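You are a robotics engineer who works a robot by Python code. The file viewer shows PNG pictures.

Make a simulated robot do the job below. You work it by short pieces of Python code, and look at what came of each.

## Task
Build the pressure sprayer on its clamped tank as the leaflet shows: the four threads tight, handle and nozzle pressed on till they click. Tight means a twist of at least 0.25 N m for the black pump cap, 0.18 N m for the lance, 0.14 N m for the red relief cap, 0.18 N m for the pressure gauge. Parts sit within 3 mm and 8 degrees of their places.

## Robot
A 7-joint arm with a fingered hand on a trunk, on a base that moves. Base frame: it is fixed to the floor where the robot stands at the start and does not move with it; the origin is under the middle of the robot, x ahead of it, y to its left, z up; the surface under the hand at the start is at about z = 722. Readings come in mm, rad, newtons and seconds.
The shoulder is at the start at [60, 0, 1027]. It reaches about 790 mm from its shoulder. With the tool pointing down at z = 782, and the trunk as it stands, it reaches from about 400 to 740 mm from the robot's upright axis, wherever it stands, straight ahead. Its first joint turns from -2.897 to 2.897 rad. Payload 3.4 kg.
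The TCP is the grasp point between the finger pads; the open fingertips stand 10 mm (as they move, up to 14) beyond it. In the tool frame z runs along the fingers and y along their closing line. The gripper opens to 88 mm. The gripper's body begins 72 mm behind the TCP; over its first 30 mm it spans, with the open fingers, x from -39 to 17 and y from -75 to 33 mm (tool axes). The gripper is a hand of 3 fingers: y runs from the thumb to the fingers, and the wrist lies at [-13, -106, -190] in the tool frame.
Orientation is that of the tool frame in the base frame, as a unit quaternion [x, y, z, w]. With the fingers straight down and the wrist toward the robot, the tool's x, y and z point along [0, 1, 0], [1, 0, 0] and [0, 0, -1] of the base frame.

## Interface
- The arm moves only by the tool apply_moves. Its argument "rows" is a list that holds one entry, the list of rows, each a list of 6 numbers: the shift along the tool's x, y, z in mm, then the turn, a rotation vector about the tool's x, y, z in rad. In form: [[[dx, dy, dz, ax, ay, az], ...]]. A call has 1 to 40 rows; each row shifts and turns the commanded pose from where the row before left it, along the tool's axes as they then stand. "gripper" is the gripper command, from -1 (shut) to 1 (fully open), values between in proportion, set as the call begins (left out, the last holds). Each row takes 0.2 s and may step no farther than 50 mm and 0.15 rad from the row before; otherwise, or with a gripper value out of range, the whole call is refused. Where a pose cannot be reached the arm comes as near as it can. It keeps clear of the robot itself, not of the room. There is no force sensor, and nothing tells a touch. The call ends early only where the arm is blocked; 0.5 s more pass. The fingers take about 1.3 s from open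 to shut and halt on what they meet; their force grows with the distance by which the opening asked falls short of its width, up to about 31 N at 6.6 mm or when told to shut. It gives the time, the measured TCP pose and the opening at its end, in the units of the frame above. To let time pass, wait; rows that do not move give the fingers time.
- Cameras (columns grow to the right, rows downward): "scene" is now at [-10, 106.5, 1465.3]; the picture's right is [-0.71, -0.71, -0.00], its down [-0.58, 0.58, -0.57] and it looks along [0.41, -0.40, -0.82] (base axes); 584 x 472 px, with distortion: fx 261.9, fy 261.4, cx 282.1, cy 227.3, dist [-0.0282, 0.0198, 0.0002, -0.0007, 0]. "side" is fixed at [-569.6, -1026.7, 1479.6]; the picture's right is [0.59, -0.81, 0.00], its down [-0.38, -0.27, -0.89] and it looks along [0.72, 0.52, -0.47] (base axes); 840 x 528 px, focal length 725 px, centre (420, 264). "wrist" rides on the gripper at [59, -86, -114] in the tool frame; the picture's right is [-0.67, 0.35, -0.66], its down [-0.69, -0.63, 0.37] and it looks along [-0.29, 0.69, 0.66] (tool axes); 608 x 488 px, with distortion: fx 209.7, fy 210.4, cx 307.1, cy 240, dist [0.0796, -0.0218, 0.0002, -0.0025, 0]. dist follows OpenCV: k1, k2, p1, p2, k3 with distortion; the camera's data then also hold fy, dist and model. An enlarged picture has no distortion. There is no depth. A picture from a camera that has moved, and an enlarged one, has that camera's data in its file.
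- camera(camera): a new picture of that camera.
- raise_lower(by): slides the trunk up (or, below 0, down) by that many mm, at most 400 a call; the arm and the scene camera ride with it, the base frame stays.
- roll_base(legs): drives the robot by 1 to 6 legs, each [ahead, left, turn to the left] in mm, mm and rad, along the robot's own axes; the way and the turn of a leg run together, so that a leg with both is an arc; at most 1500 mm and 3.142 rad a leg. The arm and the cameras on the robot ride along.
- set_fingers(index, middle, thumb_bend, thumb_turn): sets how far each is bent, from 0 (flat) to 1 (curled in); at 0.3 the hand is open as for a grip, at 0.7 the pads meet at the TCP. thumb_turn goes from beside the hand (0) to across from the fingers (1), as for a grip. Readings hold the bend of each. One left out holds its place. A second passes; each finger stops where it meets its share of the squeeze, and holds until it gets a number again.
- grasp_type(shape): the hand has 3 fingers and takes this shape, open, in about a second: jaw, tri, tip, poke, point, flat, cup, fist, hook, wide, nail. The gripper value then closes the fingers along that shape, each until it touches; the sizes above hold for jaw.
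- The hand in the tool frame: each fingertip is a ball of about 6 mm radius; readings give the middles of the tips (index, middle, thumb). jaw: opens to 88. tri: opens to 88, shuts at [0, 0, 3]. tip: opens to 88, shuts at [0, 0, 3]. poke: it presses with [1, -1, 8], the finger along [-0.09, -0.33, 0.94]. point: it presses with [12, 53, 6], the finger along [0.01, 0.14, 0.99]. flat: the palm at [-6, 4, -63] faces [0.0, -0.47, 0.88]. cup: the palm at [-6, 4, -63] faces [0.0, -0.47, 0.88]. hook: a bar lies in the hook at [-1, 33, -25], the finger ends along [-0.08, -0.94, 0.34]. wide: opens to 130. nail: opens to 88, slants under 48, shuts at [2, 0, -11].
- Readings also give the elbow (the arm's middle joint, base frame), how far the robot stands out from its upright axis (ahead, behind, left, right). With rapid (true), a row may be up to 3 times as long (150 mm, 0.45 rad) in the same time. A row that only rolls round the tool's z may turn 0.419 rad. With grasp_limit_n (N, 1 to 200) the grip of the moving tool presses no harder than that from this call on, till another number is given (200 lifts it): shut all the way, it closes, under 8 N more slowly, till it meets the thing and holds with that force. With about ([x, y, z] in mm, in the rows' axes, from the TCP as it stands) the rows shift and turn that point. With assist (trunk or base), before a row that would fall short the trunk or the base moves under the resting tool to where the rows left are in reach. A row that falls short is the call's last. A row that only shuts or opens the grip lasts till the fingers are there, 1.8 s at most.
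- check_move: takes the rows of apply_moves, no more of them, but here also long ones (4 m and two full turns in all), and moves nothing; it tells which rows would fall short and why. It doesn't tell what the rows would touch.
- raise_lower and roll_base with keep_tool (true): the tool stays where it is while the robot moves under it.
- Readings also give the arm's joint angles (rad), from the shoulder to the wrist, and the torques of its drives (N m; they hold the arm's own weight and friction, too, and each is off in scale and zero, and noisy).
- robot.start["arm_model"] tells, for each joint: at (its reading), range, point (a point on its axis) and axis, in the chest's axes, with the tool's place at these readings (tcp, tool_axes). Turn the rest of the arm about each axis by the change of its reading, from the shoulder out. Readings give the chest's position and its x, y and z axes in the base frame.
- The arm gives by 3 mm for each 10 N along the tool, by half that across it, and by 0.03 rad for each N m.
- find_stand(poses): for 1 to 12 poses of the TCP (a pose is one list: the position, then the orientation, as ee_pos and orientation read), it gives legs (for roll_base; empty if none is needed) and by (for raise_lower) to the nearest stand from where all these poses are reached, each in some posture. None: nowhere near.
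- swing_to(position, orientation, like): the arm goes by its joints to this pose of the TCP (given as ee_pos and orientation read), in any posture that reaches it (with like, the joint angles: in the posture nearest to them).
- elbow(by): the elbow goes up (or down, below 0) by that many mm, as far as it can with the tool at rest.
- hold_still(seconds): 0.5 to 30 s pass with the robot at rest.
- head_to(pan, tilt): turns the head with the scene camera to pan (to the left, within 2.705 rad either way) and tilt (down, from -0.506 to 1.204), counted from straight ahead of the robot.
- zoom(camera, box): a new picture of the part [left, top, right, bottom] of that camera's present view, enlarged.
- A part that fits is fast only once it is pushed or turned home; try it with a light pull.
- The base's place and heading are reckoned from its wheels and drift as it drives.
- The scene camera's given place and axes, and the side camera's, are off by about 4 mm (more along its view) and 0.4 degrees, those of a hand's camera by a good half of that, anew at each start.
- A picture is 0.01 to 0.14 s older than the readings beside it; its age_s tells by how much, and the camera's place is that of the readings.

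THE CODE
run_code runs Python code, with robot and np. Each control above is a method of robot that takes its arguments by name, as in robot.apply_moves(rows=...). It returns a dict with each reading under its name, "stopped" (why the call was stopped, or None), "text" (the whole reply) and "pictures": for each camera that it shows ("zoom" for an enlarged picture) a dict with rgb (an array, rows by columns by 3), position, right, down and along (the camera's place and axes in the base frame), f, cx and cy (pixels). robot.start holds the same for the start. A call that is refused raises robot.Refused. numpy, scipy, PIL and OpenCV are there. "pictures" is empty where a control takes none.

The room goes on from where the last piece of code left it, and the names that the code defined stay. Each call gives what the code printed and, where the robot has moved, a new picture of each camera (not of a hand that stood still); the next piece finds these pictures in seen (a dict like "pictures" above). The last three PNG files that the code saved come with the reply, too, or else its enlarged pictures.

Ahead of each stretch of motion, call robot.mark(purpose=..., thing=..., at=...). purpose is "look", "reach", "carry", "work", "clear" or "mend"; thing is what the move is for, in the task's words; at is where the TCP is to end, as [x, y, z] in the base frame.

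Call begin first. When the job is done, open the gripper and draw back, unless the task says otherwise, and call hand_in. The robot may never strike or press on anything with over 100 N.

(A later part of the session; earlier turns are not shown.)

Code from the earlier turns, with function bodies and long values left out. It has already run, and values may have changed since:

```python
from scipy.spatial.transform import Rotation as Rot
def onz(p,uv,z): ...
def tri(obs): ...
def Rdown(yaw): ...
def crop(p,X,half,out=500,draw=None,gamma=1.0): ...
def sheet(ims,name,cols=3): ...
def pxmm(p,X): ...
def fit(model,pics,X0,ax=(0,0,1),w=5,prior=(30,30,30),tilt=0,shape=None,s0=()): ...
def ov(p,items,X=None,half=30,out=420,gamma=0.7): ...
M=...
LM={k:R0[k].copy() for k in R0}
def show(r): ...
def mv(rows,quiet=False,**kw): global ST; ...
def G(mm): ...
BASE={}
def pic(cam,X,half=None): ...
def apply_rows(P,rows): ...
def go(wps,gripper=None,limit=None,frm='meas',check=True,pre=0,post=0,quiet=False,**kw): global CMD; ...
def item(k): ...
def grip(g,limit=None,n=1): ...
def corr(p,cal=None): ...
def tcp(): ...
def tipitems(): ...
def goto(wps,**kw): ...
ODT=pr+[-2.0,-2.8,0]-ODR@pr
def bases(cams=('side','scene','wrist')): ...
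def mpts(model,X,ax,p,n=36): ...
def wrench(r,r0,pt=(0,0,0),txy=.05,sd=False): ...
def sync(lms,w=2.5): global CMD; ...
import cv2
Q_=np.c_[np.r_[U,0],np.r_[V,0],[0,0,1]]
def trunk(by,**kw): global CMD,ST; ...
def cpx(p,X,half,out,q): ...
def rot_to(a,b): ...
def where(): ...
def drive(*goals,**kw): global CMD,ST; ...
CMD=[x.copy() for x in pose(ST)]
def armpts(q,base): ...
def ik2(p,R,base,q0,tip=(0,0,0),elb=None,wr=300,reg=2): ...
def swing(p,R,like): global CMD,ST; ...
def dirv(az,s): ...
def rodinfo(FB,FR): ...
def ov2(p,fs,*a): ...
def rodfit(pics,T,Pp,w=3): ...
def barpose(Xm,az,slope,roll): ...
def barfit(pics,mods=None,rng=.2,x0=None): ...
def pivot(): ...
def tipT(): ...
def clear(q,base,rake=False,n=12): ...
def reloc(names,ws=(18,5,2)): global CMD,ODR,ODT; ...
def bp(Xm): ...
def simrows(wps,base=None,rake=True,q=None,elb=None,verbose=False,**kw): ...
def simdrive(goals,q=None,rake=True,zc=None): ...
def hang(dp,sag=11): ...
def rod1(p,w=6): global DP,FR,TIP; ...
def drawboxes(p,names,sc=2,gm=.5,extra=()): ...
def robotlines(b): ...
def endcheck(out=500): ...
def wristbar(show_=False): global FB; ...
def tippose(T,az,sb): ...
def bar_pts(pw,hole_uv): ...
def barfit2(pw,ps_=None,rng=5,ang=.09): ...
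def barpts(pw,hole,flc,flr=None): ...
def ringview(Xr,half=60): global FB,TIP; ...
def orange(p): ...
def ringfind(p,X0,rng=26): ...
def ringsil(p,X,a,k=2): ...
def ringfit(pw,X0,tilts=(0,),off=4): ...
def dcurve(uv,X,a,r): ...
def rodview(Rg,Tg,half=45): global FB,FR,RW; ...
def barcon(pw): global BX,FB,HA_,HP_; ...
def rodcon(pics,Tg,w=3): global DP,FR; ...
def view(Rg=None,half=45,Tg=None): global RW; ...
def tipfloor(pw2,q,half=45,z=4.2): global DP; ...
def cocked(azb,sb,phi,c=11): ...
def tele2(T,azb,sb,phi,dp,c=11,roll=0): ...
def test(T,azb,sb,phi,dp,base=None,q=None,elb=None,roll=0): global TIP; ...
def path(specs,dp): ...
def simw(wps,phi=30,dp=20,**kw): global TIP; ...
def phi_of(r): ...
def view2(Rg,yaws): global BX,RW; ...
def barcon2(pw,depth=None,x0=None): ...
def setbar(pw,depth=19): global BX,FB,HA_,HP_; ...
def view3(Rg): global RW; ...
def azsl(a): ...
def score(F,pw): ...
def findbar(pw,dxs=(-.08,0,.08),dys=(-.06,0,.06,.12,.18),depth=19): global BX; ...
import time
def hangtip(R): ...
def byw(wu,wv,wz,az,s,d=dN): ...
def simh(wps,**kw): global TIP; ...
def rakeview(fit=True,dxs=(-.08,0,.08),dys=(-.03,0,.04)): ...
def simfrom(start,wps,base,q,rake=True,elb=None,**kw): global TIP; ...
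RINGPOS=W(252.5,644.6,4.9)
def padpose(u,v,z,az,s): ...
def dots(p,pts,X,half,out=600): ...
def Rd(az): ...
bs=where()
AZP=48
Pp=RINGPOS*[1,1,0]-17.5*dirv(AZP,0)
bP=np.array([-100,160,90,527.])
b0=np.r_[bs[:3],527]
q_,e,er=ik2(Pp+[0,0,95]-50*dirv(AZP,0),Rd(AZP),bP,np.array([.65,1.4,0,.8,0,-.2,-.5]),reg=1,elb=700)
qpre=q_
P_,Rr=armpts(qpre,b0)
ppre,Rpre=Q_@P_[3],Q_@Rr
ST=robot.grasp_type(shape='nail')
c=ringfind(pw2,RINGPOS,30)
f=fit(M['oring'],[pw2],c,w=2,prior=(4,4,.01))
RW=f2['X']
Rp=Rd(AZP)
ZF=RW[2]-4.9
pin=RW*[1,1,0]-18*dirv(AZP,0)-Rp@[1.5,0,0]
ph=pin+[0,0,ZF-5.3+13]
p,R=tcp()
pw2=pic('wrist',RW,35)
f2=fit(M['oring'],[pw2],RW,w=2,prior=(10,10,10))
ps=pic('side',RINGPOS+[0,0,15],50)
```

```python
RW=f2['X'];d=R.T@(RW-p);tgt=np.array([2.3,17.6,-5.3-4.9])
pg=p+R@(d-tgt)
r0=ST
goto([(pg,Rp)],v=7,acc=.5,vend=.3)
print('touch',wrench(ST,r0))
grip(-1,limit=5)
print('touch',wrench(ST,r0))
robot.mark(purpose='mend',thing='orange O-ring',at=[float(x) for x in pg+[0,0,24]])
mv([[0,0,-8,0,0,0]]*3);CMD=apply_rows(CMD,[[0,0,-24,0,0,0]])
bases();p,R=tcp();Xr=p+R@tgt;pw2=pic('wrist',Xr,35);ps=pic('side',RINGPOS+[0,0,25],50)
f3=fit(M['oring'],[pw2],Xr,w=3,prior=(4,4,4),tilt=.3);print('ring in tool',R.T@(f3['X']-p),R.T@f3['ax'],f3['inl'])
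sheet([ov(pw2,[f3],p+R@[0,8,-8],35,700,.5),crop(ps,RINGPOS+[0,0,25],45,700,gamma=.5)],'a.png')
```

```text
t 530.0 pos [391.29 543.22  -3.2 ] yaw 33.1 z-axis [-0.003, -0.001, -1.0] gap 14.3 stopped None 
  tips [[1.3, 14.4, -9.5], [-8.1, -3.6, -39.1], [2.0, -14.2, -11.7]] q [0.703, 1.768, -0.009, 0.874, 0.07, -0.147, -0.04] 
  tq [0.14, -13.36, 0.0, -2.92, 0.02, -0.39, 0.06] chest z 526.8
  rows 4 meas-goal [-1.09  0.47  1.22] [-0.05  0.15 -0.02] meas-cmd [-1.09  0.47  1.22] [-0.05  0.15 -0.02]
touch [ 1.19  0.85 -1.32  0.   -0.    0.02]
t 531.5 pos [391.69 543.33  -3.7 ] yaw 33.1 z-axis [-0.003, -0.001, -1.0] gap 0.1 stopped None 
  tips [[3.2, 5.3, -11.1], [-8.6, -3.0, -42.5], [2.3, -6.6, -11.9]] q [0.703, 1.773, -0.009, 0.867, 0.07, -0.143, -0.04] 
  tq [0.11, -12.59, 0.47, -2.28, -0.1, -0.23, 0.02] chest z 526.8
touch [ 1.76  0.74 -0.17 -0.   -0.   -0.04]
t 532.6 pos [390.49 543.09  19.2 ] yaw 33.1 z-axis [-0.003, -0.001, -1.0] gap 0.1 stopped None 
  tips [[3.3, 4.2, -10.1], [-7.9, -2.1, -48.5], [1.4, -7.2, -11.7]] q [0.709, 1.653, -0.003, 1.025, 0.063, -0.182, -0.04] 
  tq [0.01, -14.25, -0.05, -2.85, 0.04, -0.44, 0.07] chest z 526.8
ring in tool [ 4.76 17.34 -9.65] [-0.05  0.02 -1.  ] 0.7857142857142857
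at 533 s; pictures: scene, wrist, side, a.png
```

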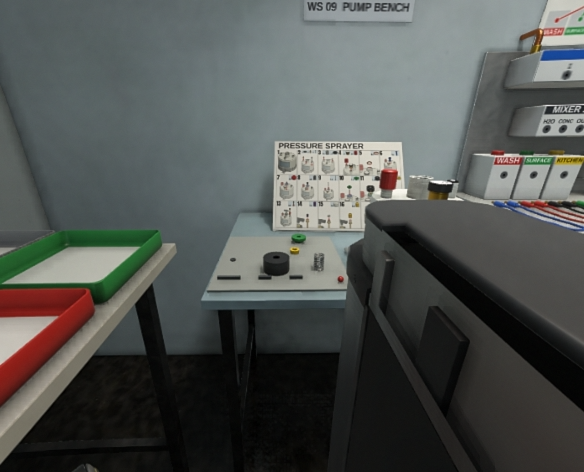

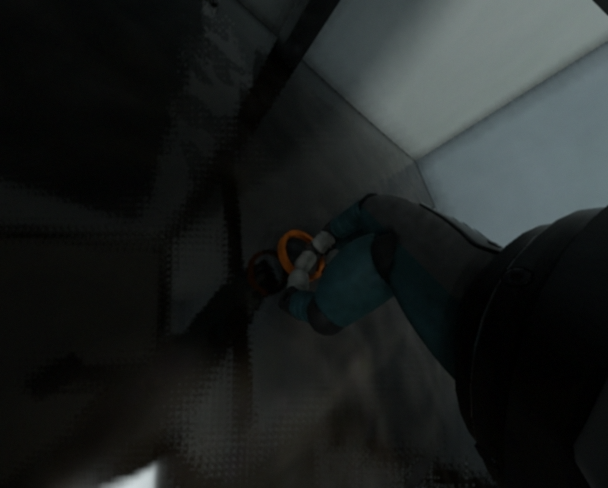

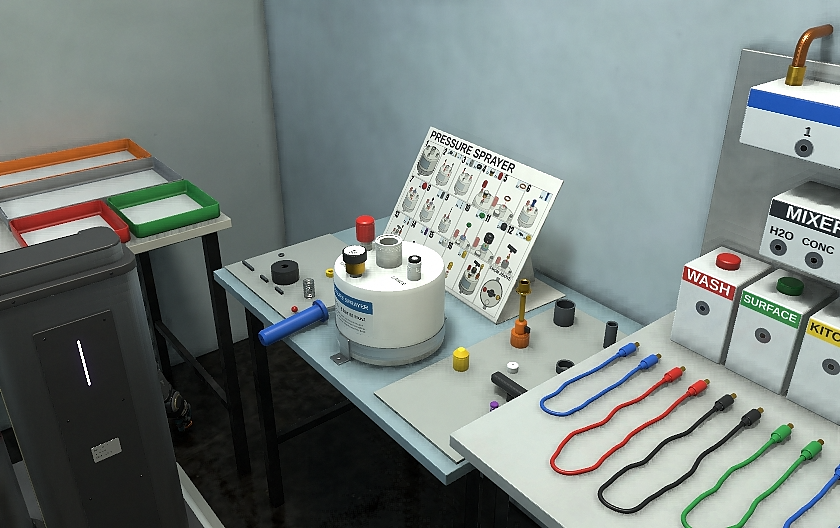

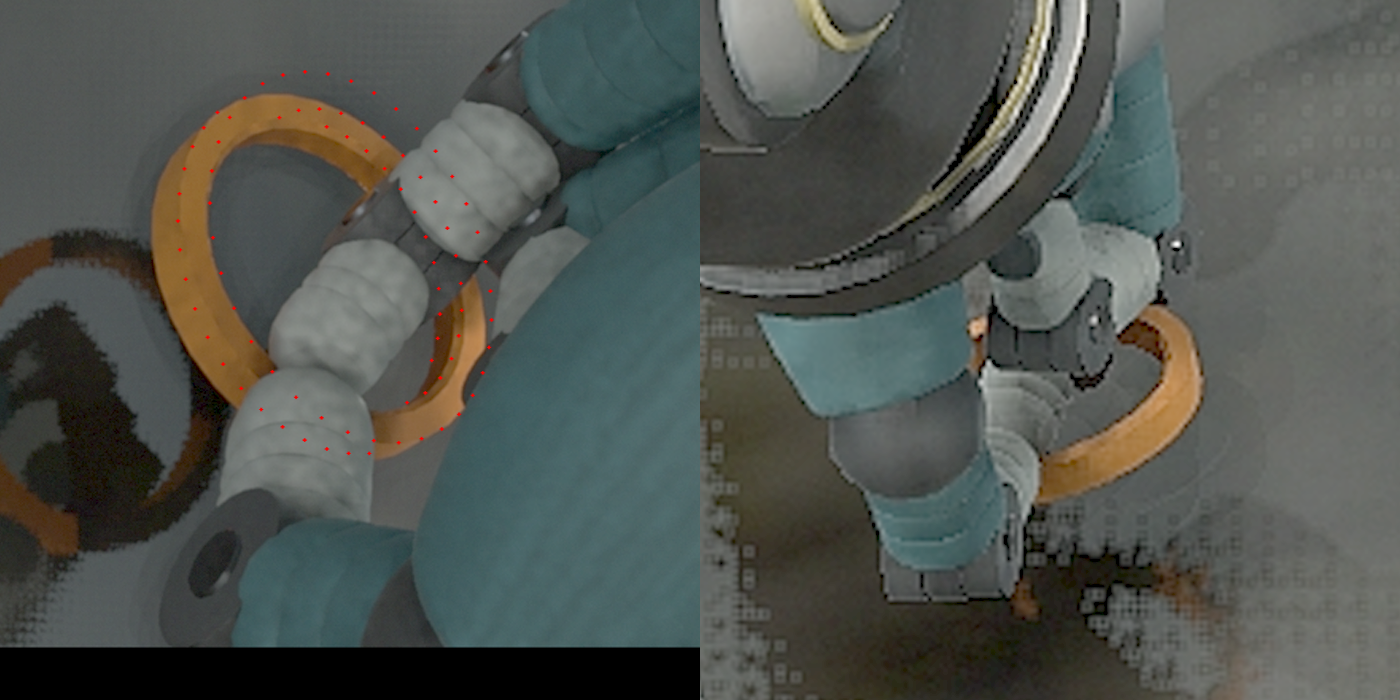

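```python
def ringfit(pw2,X0,a0=(0,0,1),tl=(-.25,0,.25)):
    best=None
    for ax_ in tl:
        for ay_ in tl:
            a=np.array(a0,float)+[ax_,ay_,0];f=fit(M['oring'],[pw2],X0,a,w=3,prior=(4,4,4),tilt=.3);f=fit(M['oring'],[pw2],f['X'],f['ax'],w=1,prior=(4,4,4),tilt=.3)
            uv,nr=mpts(M['oring'],f['X'],f['ax'],pw2);im=cv2.GaussianBlur(pw2['rgb'].astype(np.float32),(0,0),1);k=.5*pxmm(pw2,X0)
            smp=lambda q:im[np.clip(q[:,1].round().astype(int),0,im.shape[0]-1),np.clip(q[:,0].round().astype(int),0,im.shape[1]-1)]
            a_,b_=smp(uv+nr*k),smp(uv-nr*k);s=np.minimum(np.abs((a_[:,0]-a_[:,2])-(b_[:,0]-b_[:,2])),20).mean()
            if best is None or s>best[0]:best=(s,f)
    p,R=tcp();f=best[1];print('score %.1f'%best[0],'ring in tool',R.T@(f['X']-p),R.T@f['ax'],round(f['inl'],2));return f
f3=ringfit(pw2,Xr)
sheet([ov(pw2,[f3],p+R@[0,8,-8],30,800,.5)],'a.png')
```

```text
score 12.9 ring in tool [ 5.29 16.35 -7.69] [ 0.09  0.09 -0.99] 0.89
at 533 s; pictures: a.png
```

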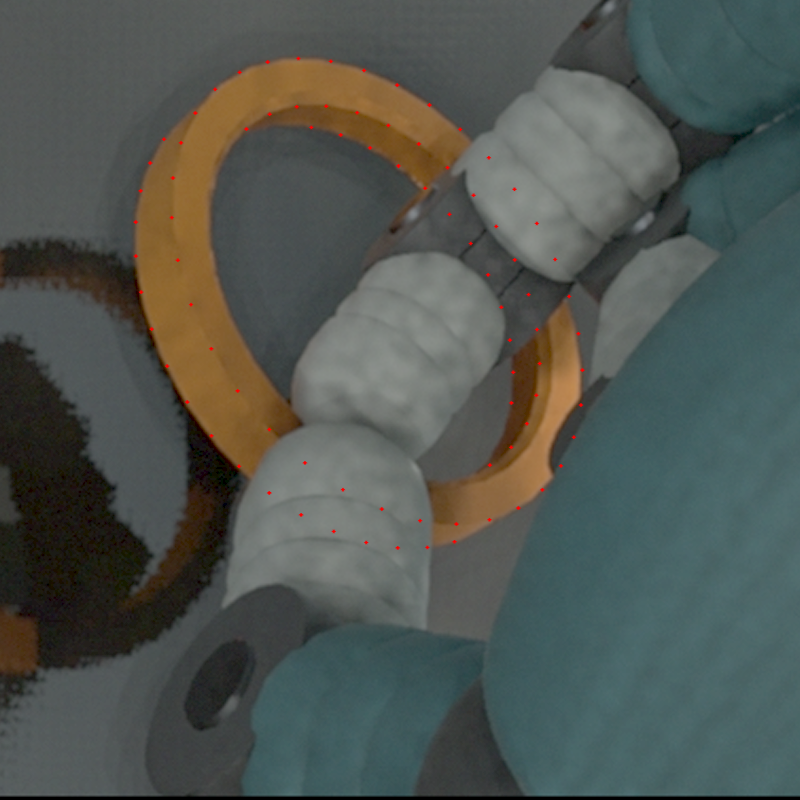

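```python
HR0=(R.T@(f3['X']-p),R.T@f3['ax'])
pe=CMD[0]+[0,0,70]-55*dirv(AZP,0)
robot.mark(purpose='carry',thing='orange O-ring',at=[float(x) for x in LM['neck']])
go([(pe,CMD[1])],frm='cmd',v=25,acc=.3)
def ringlook(tl=(0,)):
    global HR0
    bases(('wrist',));p,R=tcp();Xr=p+R@HR0[0];pw2=pic('wrist',Xr,35);f=ringfit(pw2,Xr,R@HR0[1],tl);HR0=(R.T@(f['X']-p),R.T@f['ax']);sheet([ov(pw2,[f],p+R@[0,8,-8],30,600,.5)],'a.png');return f
f3=ringlook()
for goals in([(-330,-290,0)],[(-300,-40,80),(-360,-290,0)],[(-340,-80,70),(-340,-290,0)]):print(goals,simdrive(goals,None,False))
```

```text
t 534.4 pos [344.9  511.53  88.2 ] yaw 33.1 z-axis [-0.003, -0.001, -1.0] gap 0.1 stopped None 
  tips [[3.3, 4.2, -10.1], [-7.9, -2.1, -48.5], [1.4, -7.2, -11.7]] q [0.717, 1.276, 0.01, 1.609, 0.047, -0.387, -0.035] 
  tq [-0.34, -13.34, -0.14, -1.96, 0.1, -0.42, 0.04] chest z 526.8
  rows 6 meas-goal [-1.41 -1.18 -1.38] [-0.05  0.15 -0.02] meas-cmd [-1.4  -1.18 -1.38] [-0.05  0.15 -0.02]
score 12.6 ring in tool [ 5.62 16.12 -7.22] [ 0.11  0.1  -0.99] 0.82
[(-330, -290, 0)] (-38, 'hand', 'leg1')
[(-300, -40, 80), (-360, -290, 0)] (60, 'fing', 'wleg')
[(-340, -80, 70), (-340, -290, 0)] (63, 'palm', 'brace')
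at 534 s; pictures: scene, wrist, side, a.png
```

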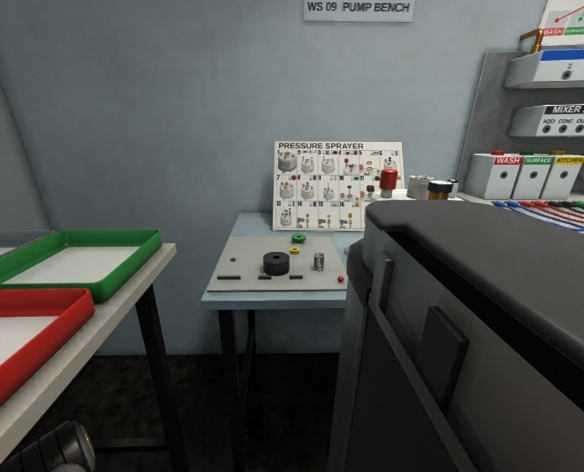

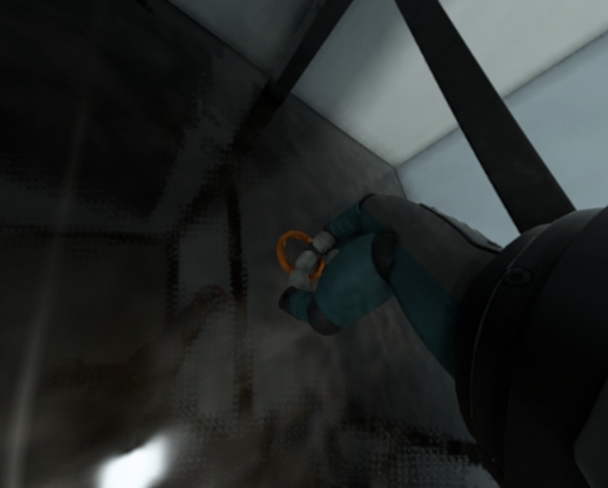

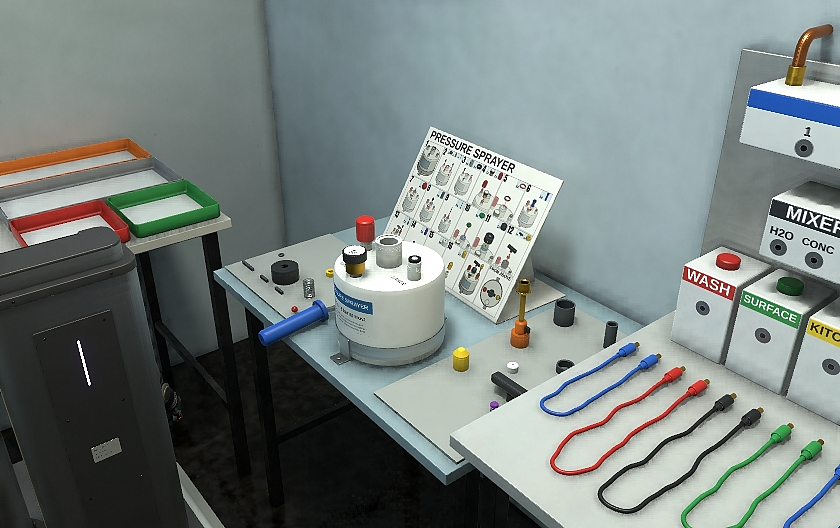

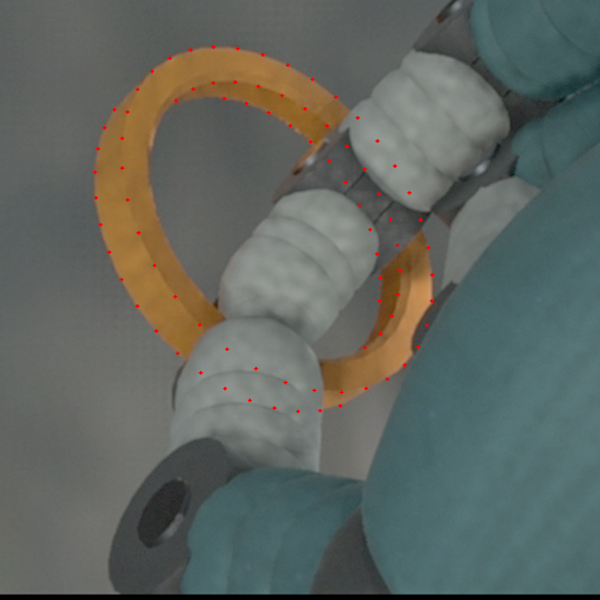

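```python
drive((-340,-80,70),(-340,-295,0))
f3=ringlook()
```

```text
t 539.5 pos [ -49.31 -587.03   89.  ] yaw -54.8 z-axis [0.001, 0.004, -1.0] gap 0.1 stopped None 
  tips [[2.6, 4.1, -10.2], [-7.9, -2.1, -48.5], [1.4, -7.2, -11.7]] q [0.717, 1.276, 0.01, 1.607, 0.045, -0.386, -0.035] 
  tq [-0.44, -12.98, 0.05, -2.16, 0.09, -0.53, 0.04] chest z 526.7
base [-336.98 -293.61    2.05  526.7 ] stands out [466.0, 268.0, 270.0, 340.0]
score 13.9 ring in tool [ 5.64 16.26 -7.2 ] [ 0.11  0.1  -0.99] 0.87
at 540 s; pictures: scene, wrist, side, a.png
```

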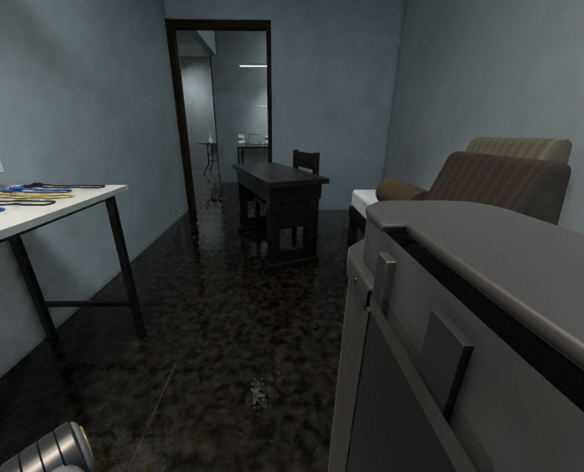

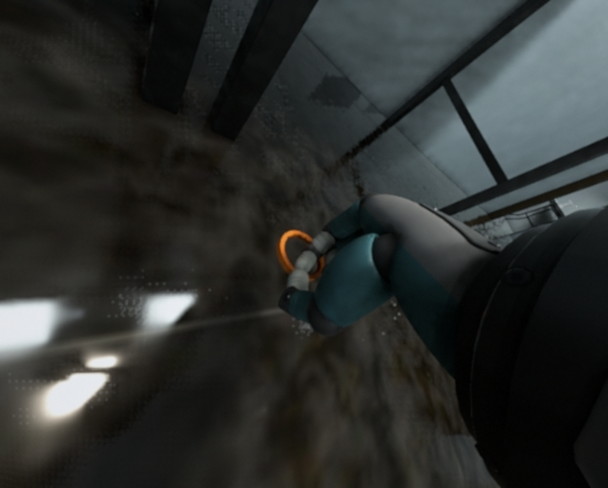

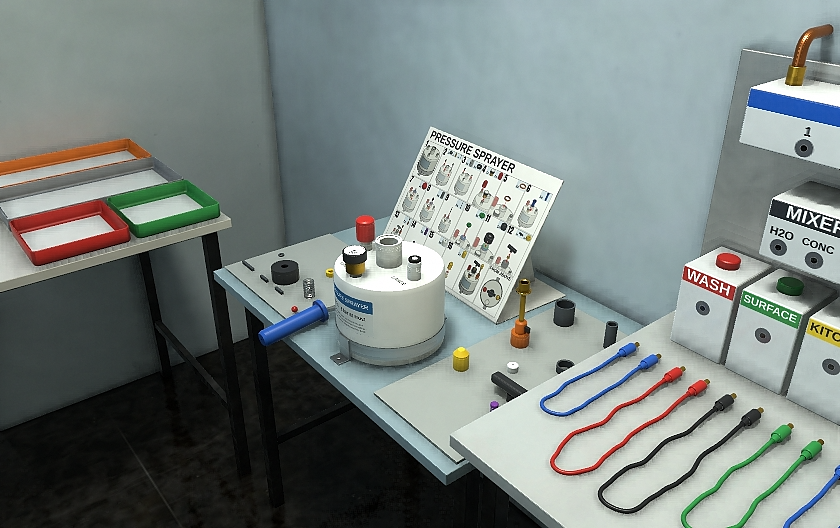

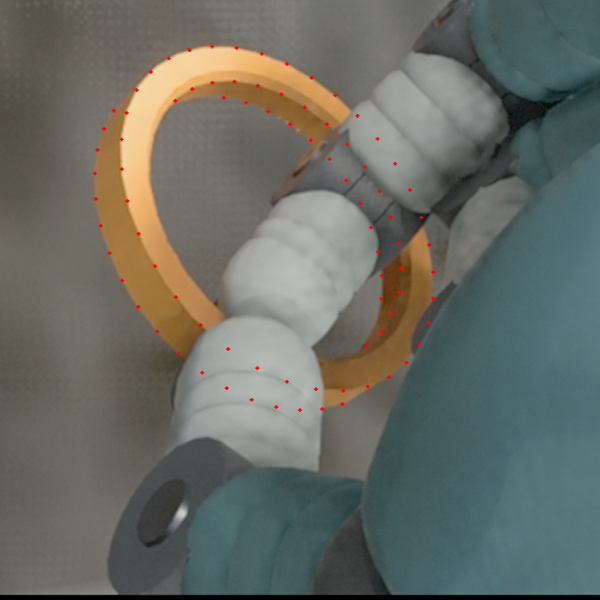

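```python
bW=np.array([0,-297,0,927.]);Rn=Rdown(-55);ph=LM['neck']+[0,0,75]-Rn@np.r_[HR0[0][:2],0]
qW,e,er=ik2(ph,Rn,bW,np.array([-.3,-.3,0,1.9,0,.9,.8]),reg=.3,elb=1300);print(qW.round(2),e,armpts(qW,bW)[0].round().tolist(),clear(qW,bW))
bs=where();P_,Rr=armpts(qW,bs);qn=np.array(ST['joint angles']);print(min(clear(qn+(qW-qn)*t,bs) for t in np.linspace(0,1,12)),min(clear(qW,np.r_[bs[:3],z]) for z in range(527,930,40)),simdrive([(0,-297,0)],qW,False,927))
```

```text
[-0.53 -0.31  0.02  1.97 -0.63  1.3   1.37] 0.017950393175814604 [[61.0, -297.0, 927.0], [22.0, -319.0, 1186.0], [287.0, -155.0, 1190.0], [377.0, -214.0, 1000.0]] (46, 'fing', 'tank')
(93, 'wrist', 'wtop') (155, 'fing', 'wtop') (46, 'fing', 'tank')
at 540 s; pictures: none, as the robot has not moved
```

```python
swing(Q_@P_[3],Q_@Rr,qW)
trunk(400)
assert simdrive([(2,-297,0)],None,False)[0]>30
drive((2,-297,0))
ST=robot.head_to(pan=-0.2,tilt=0.85)
f3=ringlook()
```

```text
t 543.1 pos [ -15.67 -197.57  600.9 ] yaw -52.9 z-axis [-0.001, 0.002, -1.0] gap 0.1 stopped None 
  tips [[3.4, 3.5, -10.6], [-7.9, -2.1, -48.5], [3.9, -5.6, -11.8]] q [-0.492, -0.304, 0.052, 1.972, -0.616, 1.293, 1.363] 
  tq [0.5, -3.38, -0.21, -5.08, -0.35, -0.08, 0.05] chest z 526.2
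 meas-cmd [-0.37  2.04  1.29] elbow [-315. -312.  785.]
t 548.5 pos [ -15.57 -197.57  998.7 ] yaw -52.9 z-axis [-0.003, 0.001, -1.0] gap 0.1 stopped None 
  tips [[2.9, 4.0, -10.1], [-7.9, -2.1, -48.5], [2.0, -4.5, -11.5]] q [-0.492, -0.302, 0.051, 1.972, -0.616, 1.293, 1.361] 
  tq [0.2, -3.86, -0.15, -5.23, -0.37, -0.07, 0.01] chest z 927.4
t 550.9 pos [ 305.11 -299.82  999.4 ] yaw -54.8 z-axis [-0.002, -0.001, -1.0] gap 0.1 stopped None 
  tips [[2.7, 3.4, -9.6], [-7.9, -2.1, -48.5], [2.0, -4.5, -11.5]] q [-0.492, -0.302, 0.051, 1.97, -0.616, 1.293, 1.361] 
  tq [0.11, -3.78, 0.03, -4.88, -0.4, -0.15, 0.06] chest z 927.6
base [  -3.75 -296.15    0.19  927.6 ] stands out [413.0, 267.0, 267.0, 274.0]
score 3.6 ring in tool [ 7.15 14.55 -5.32] [ 0.07  0.11 -0.99] 0.86
at 553 s; pictures: scene, wrist, side, a.png
```

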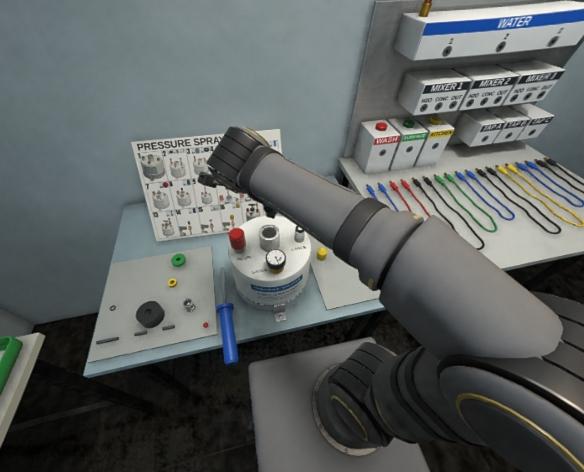

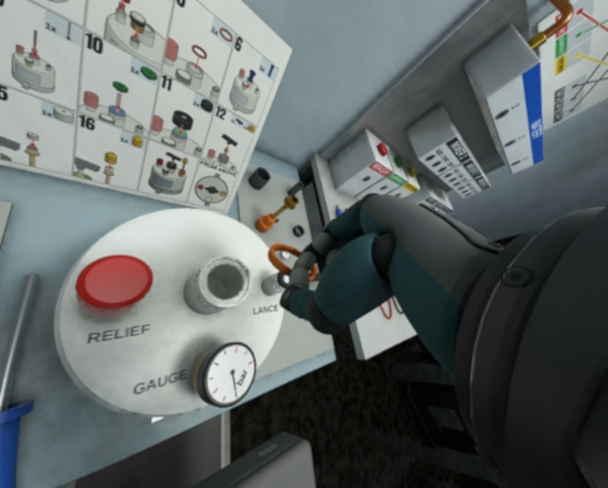

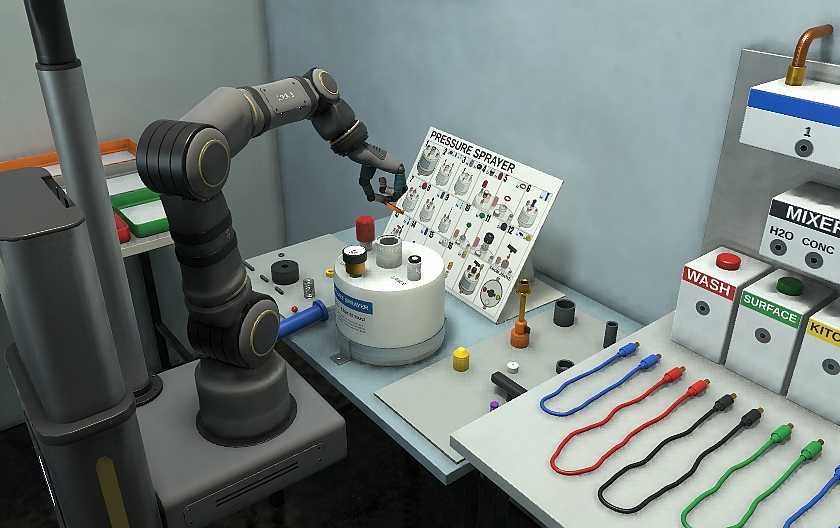

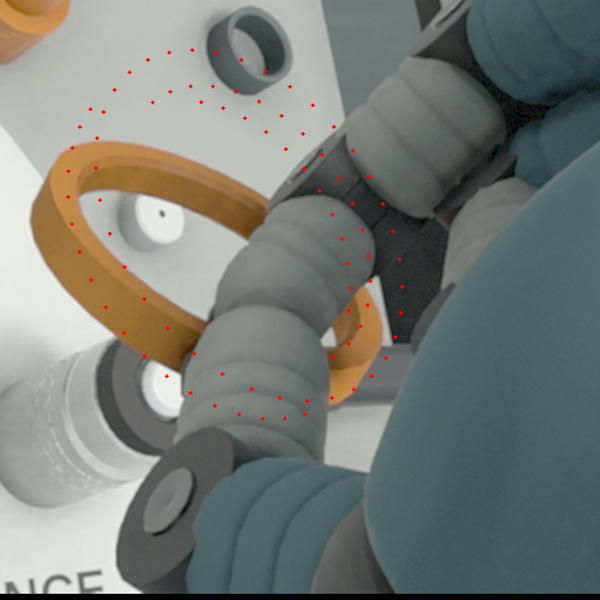

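```python
t_=time.time()
bases(('wrist',));p,R=tcp();Xr=p+R@[5,13,2];pw2=pic('wrist',Xr,35)
best=None
for a0,x0 in(([.15,.55,-.82],[6,13,1]),([.1,.65,-.75],[6,12,4]),([.25,.5,-.83],[5,14,1])):
    f=fit(M['oring'],[pw2],p+R@x0,R@a0,w=3,prior=(5,5,5),tilt=.4)
    uv,nr=mpts(M['oring'],f['X'],f['ax'],pw2);im=pw2['rgb'].astype(np.float32);k=.7*pxmm(pw2,Xr)
    smp=lambda q:im[np.clip(q[:,1].round().astype(int),0,im.shape[0]-1),np.clip(q[:,0].round().astype(int),0,im.shape[1]-1)]
    a_,b_=smp(uv+nr*k),smp(uv-nr*k);s=np.minimum(np.abs((a_[:,0]-a_[:,2])-(b_[:,0]-b_[:,2])),30).mean()
    if best is None or s>best[0]:best=(s,f)
f3=best[1];HR0=(R.T@(f3['X']-p),R.T@f3['ax']);print(best[0],HR0)
N_=onz(corr(BASE['wrist']),(226,281),924.9);print('neck seen',N_,N_-LM['neck'],time.time()-t_)
a=HR0[1];ok=(.3<a[1]<.85) and abs(a[0])<.45
if not ok:a=np.array([.12,.57,-.81]);HR0=(np.array([6,13,2.]),a)
rv=Rot.from_matrix(rot_to(R@a,np.array([0,0,1.]))).as_rotvec();Rt=Rot.from_rotvec(rv*.55).as_matrix()@R
pt=N_+[0,0,19]-Rt@HR0[0]
goto([(pt,Rt)],v=22,w=.1,acc=.35)
bases();p,R=tcp();Xr=p+R@HR0[0];pw2b=pic('wrist',Xr,40);ps=pic('side',Xr,45)
sheet([ov(pw2,[f3],f3['X'],30,500,.7),crop(pw2b,Xr,38,500,gamma=.7),crop(ps,Xr,40,500)],'a.png')
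```

```text
13.297619 (array([ 5.35, 13.01,  3.02]), array([ 0.14,  0.54, -0.83]))
neck seen [ 324.74 -287.26  924.9 ] [ 1.66 26.15 -0.01] 2.9530322551727295
t 555.3 pos [ 314.02 -280.49  943.5 ] yaw -55.6 z-axis [0.245, -0.207, -0.947] gap 0.1 stopped None 
  tips [[2.7, 3.4, -9.6], [-7.9, -2.1, -48.5], [1.7, -6.7, -11.9]] q [-0.476, -0.283, 0.284, 2.272, -0.977, 1.155, 1.918] 
  tq [0.53, -3.16, -0.56, -4.96, -0.59, 0.04, 0.03] chest z 927.6
  rows 6 meas-goal [ 0.35  0.14 -0.28] [ 0.14 -0.17  0.  ] meas-cmd [ 0.35  0.14 -0.28] [ 0.14 -0.17  0.01]
at 555 s; pictures: scene, wrist, side, a.png
```

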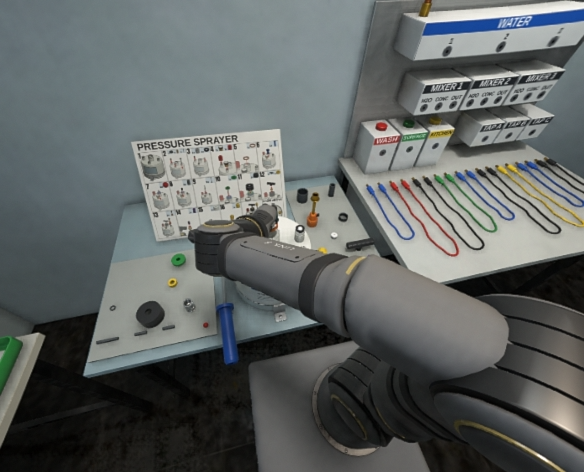

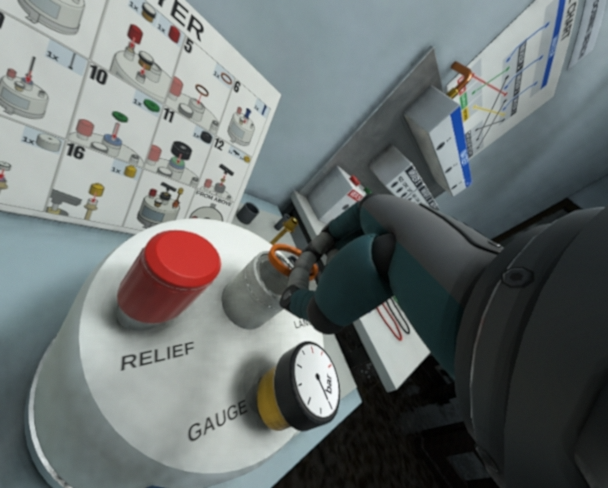

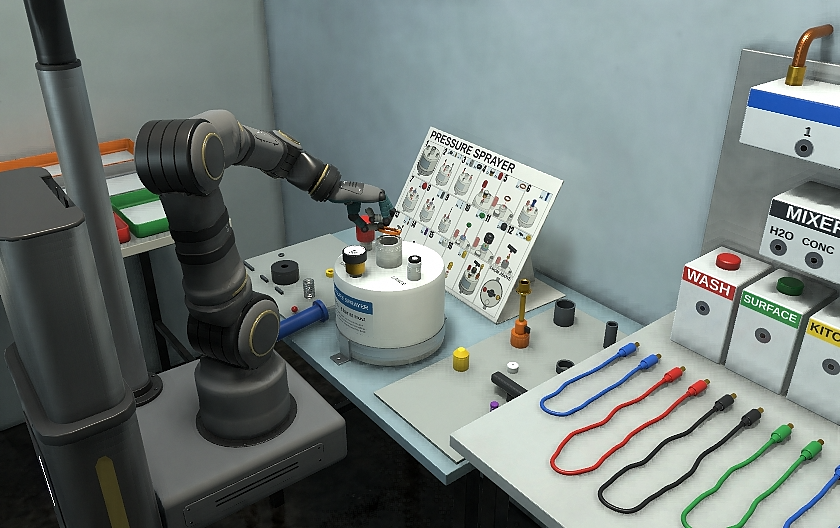

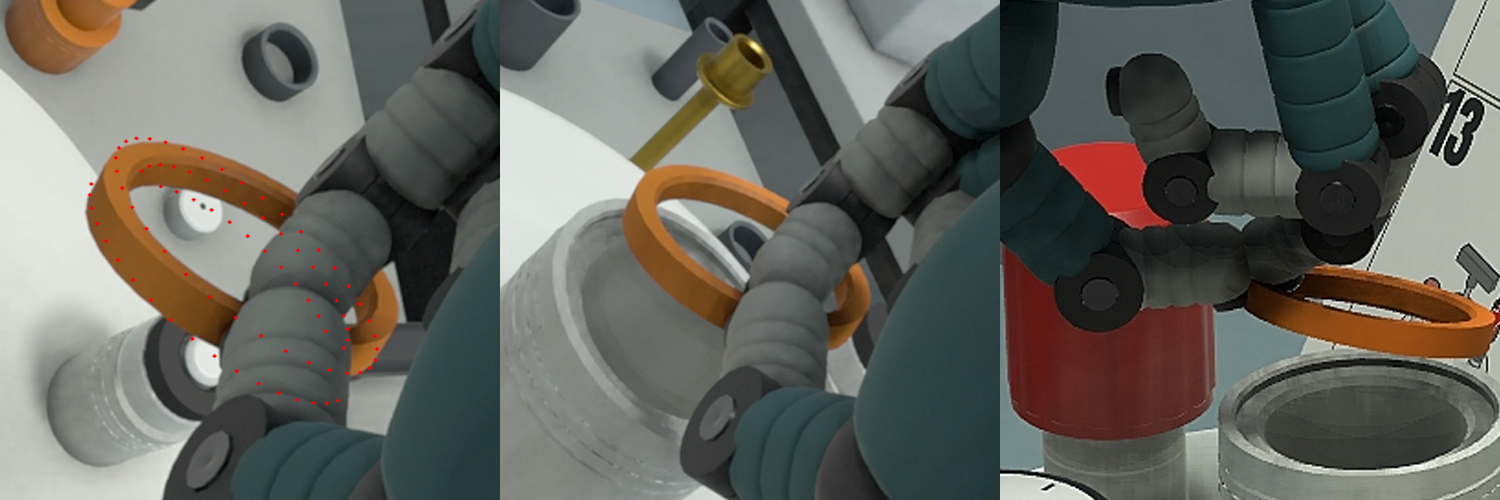

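```python
dd=np.r_[(LM['neck']-N_)[:2],0];ODT=ODT+dd;CMD=[CMD[0]+dd,CMD[1]]
L=reloc(['green','yring_top','cap_top','spL_top','ball','lance_top'],ws=(14,5,2))
L2=sync(['red_in','gauge_in','lance_top'],w=3)
sheet(L+L2,'b.png',5)
p,R=tcp();Xr=p+R@HR0[0];pw2=pic('wrist',Xr,35);ps=pic('side',Xr,45)
f3=fit(M['oring'],[pw2,ps],Xr,R@HR0[1],w=3,prior=(5,5,5),tilt=.4);f3=fit(M['oring'],[pw2,ps],f3['X'],f3['ax'],w=1.5,prior=(5,5,5),tilt=.4)
print('ring',f3['X']-LM['neck'],f3['ax'],f3['inl'],'tool',R.T@(f3['X']-p),R.T@f3['ax'])
sheet([ov(pw2,[f3,item('neck')],Xr,36,700,.7),ov(ps,[f3,item('neck')],Xr-[0,0,8],36,700,.7)],'a.png')
```

```text
reloc [-0.37 18.77] -2.37 [0.0, 0.0, 0.2, 0.2, 0.2, 0.1]
reloc [-0.04  0.02] -0.0 [0.1, 0.1, 0.3, 0.1, 0.1, 0.1]
reloc [ 0.03 -0.03] 0.0 [0.1, 0.2, 0.3, 0.1, 0.0, 0.1]
base [  -4.14 -303.8    -2.17  927.6 ]
locate wrist [-0.66  0.64  0.79] [0.03 0.06 0.  ] {'red_in': 0.11, 'gauge_in': 0.1, 'lance_top': 0.02}
sync [ 0.42 -0.08 -1.59] [ 0.2  -0.17  0.02] vs reading [ 0.06 -0.21 -1.31]
ring [ 2.34 -3.   19.44] [ 0.2  -0.17  0.96] 0.7142857142857143 tool [ 4.8  17.16  3.73] [ 0.16  0.54 -0.83]
at 555 s; pictures: b.png, a.png
```

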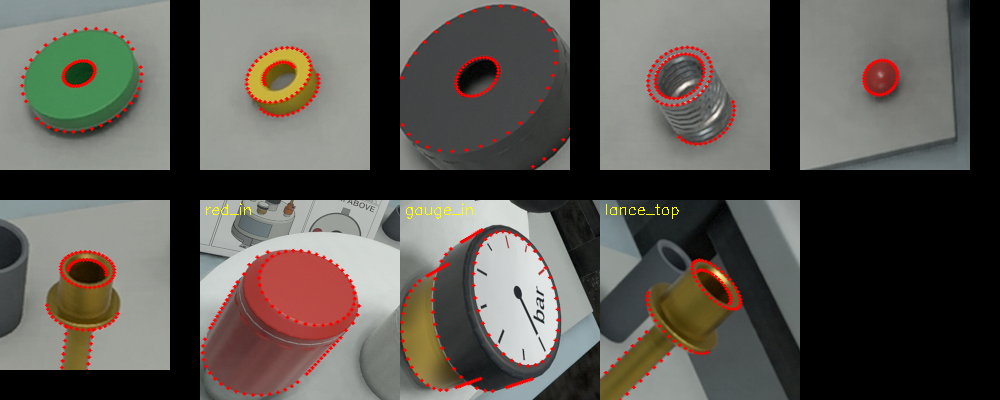

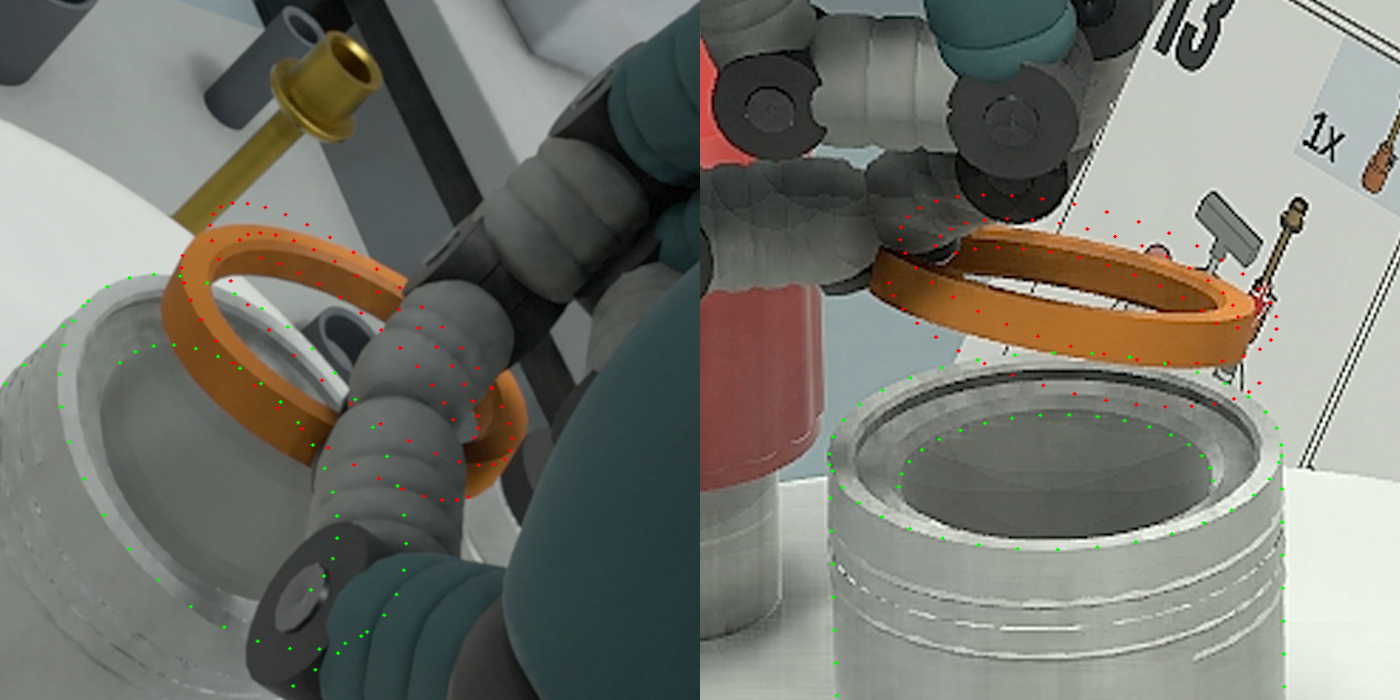

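```python
def cscore(mod,f,pics,ch=(0,2),cap=30):
    out=[]
    for p_ in pics:
        uv,nr=mpts(mod,f['X'],f['ax'],p_);im=cv2.GaussianBlur(p_['rgb'].astype(np.float32),(0,0),1);k=.6*pxmm(p_,f['X'])
        smp=lambda q:im[np.clip(q[:,1].round().astype(int),0,im.shape[0]-1),np.clip(q[:,0].round().astype(int),0,im.shape[1]-1)]
        a_,b_=smp(uv+nr*k),smp(uv-nr*k);out.append(np.minimum(np.abs((a_[:,ch[0]]-a_[:,ch[1]])-(b_[:,ch[0]]-b_[:,ch[1]])),cap).mean())
    return sum(out)
def ring2(pics,X0,a0):
    best=None
    for da in([0,0,0],[.08,0,0],[-.08,0,0],[0,.08,0],[0,-.08,0]):
        f=fit(M['oring'],pics,X0,np.array(a0)+da,w=2,prior=(5,5,5),tilt=.4);f=fit(M['oring'],pics,f['X'],f['ax'],w=1,prior=(5,5,5),tilt=.4);s=cscore(M['oring'],f,pics)
        if best is None or s>best[0]:best=(s,f)
    f=best[1];p,R=tcp();print('score %.1f'%best[0],'ring-neck',f['X']-LM['neck'],f['ax'].round(3).tolist(),round(f['inl'],2),'tool',R.T@(f['X']-p),R.T@f['ax']);return f
X0,_=tri([(pw2,cpx(pw2,Xr,36,700,(355,345))),(ps,cpx(ps,Xr-[0,0,8],36,700,(368,272)))]);print(X0-LM['neck'],_)
f3=ring2([pw2,ps],X0,(.29,.02,.95))
sheet([ov(pw2,[f3],Xr,32,700,.7),ov(ps,[f3],Xr-[0,0,8],32,700,.7)],'a.png')
```

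```text
[ 1.33 -0.65 19.3 ] [np.float64(0.5949992232094818), np.float64(0.5949992232097225)]
score 44.0 ring-neck [ 1.53 -0.58 19.9 ] [0.315, -0.003, 0.949] 0.76 tool [ 5.5  14.95  2.58] [ 0.34  0.45 -0.82]
at 555 s; pictures: a.png
```

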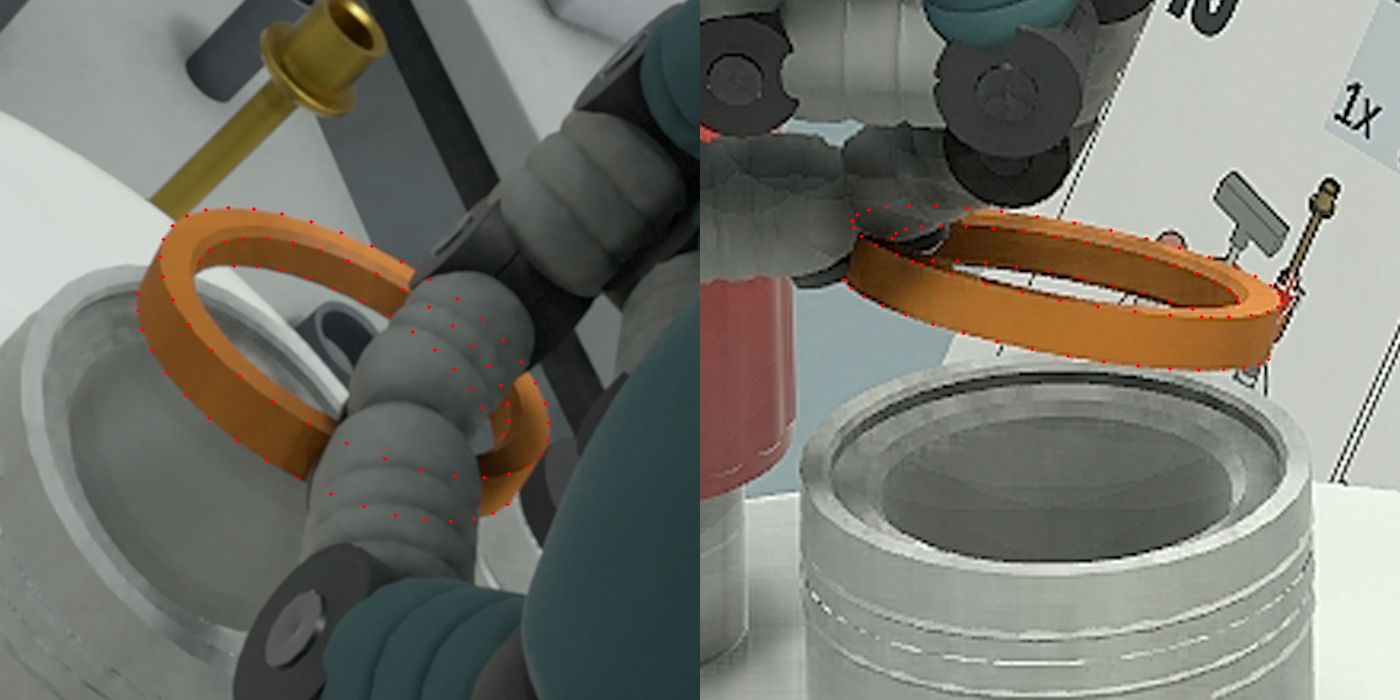

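```python
p,R=tcp();HR0=(R.T@(f3['X']-p),R.T@f3['ax'])
def ringpose(h,tilt=5,dyaw=0):
    p,R=tcp();R=Rot.from_euler('z',dyaw,degrees=True).as_matrix()@R
    fw=R@(HR0[0]-[2.5,-1,-7]);fw[2]=0;fw/=np.linalg.norm(fw);n=np.array([0,0,1.])*np.cos(np.radians(tilt))+fw*np.sin(np.radians(tilt))
    Rt=rot_to(R@HR0[1],n)@R;return LM['neck']+[0,0,h]+.3*fw-Rt@HR0[0],Rt
pt,Rt=ringpose(8.5,5,-10)
for nm,x,r_ in(('thumb dip',(2,-22,-12),7),('thumb ip',(2,-45,-40),9),('thumb base',(0,-48,-80),24),('cam',(59,-86,-114),24)):
    X=pt+Rt@x-[0,0,4];print(nm,[(round(np.linalg.norm((X-LM[k])[:2])-rr-r_),round(X[2]-r_-LM[k][2])) for k,rr in(('gauge_in',22),('red_in',16))])
goto([(pt,Rt)],v=6,w=.06,acc=.4)
sync(['red_in','gauge_in','lance_top'],w=2.5)
p,R=tcp();Xr=p+R@HR0[0];pw2=pic('wrist',Xr,35);ps=pic('side',Xr,45);f3=ring2([pw2,ps],Xr,R@HR0[1])
sheet([ov(pw2,[f3],Xr,32,700,.7),ov(ps,[f3],Xr-[0,0,4],32,700,.7)],'a.png')
```

```text
thumb dip [(24, -7), (28, -20)]
thumb ip [(23, 7), (31, -7)]
thumb base [(11, 24), (35, 11)]
cam [(80, 59), (45, 45)]
t 557.2 pos [ 312.74 -303.49  929.  ] yaw -74.5 z-axis [0.43, -0.25, -0.867] gap 0.1 stopped None 
  tips [[2.7, 3.4, -9.6], [-7.9, -2.1, -48.5], [1.7, -6.7, -11.9]] q [-0.454, -0.215, 0.396, 2.344, -1.101, 1.239, 2.426] 
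  tq [0.26, -3.36, -0.07, -4.19, -0.57, 0.4, 0.1] chest z 927.6
  rows 8 meas-goal [-0.93 -1.73  0.8 ] [-0.04  0.09  0.02] meas-cmd [-0.93 -1.73  0.8 ] [-0.04  0.09  0.02]
locate wrist [-0.44  0.71 -0.04] [-0.03  0.05 -0.01] {'red_in': 0.07, 'gauge_in': 0.05, 'lance_top': 0.03}
sync [-0.86 -1.33  0.04] [-0.02  0.06  0.07] vs reading [ 0.07  0.4  -0.76]
score 40.5 ring-neck [-0.83 -1.47  8.74] [0.048, -0.065, 0.997] 0.77 tool [ 5.47 14.9   2.31] [ 0.34  0.45 -0.83]
at 557 s; pictures: scene, wrist, side, a.png
```

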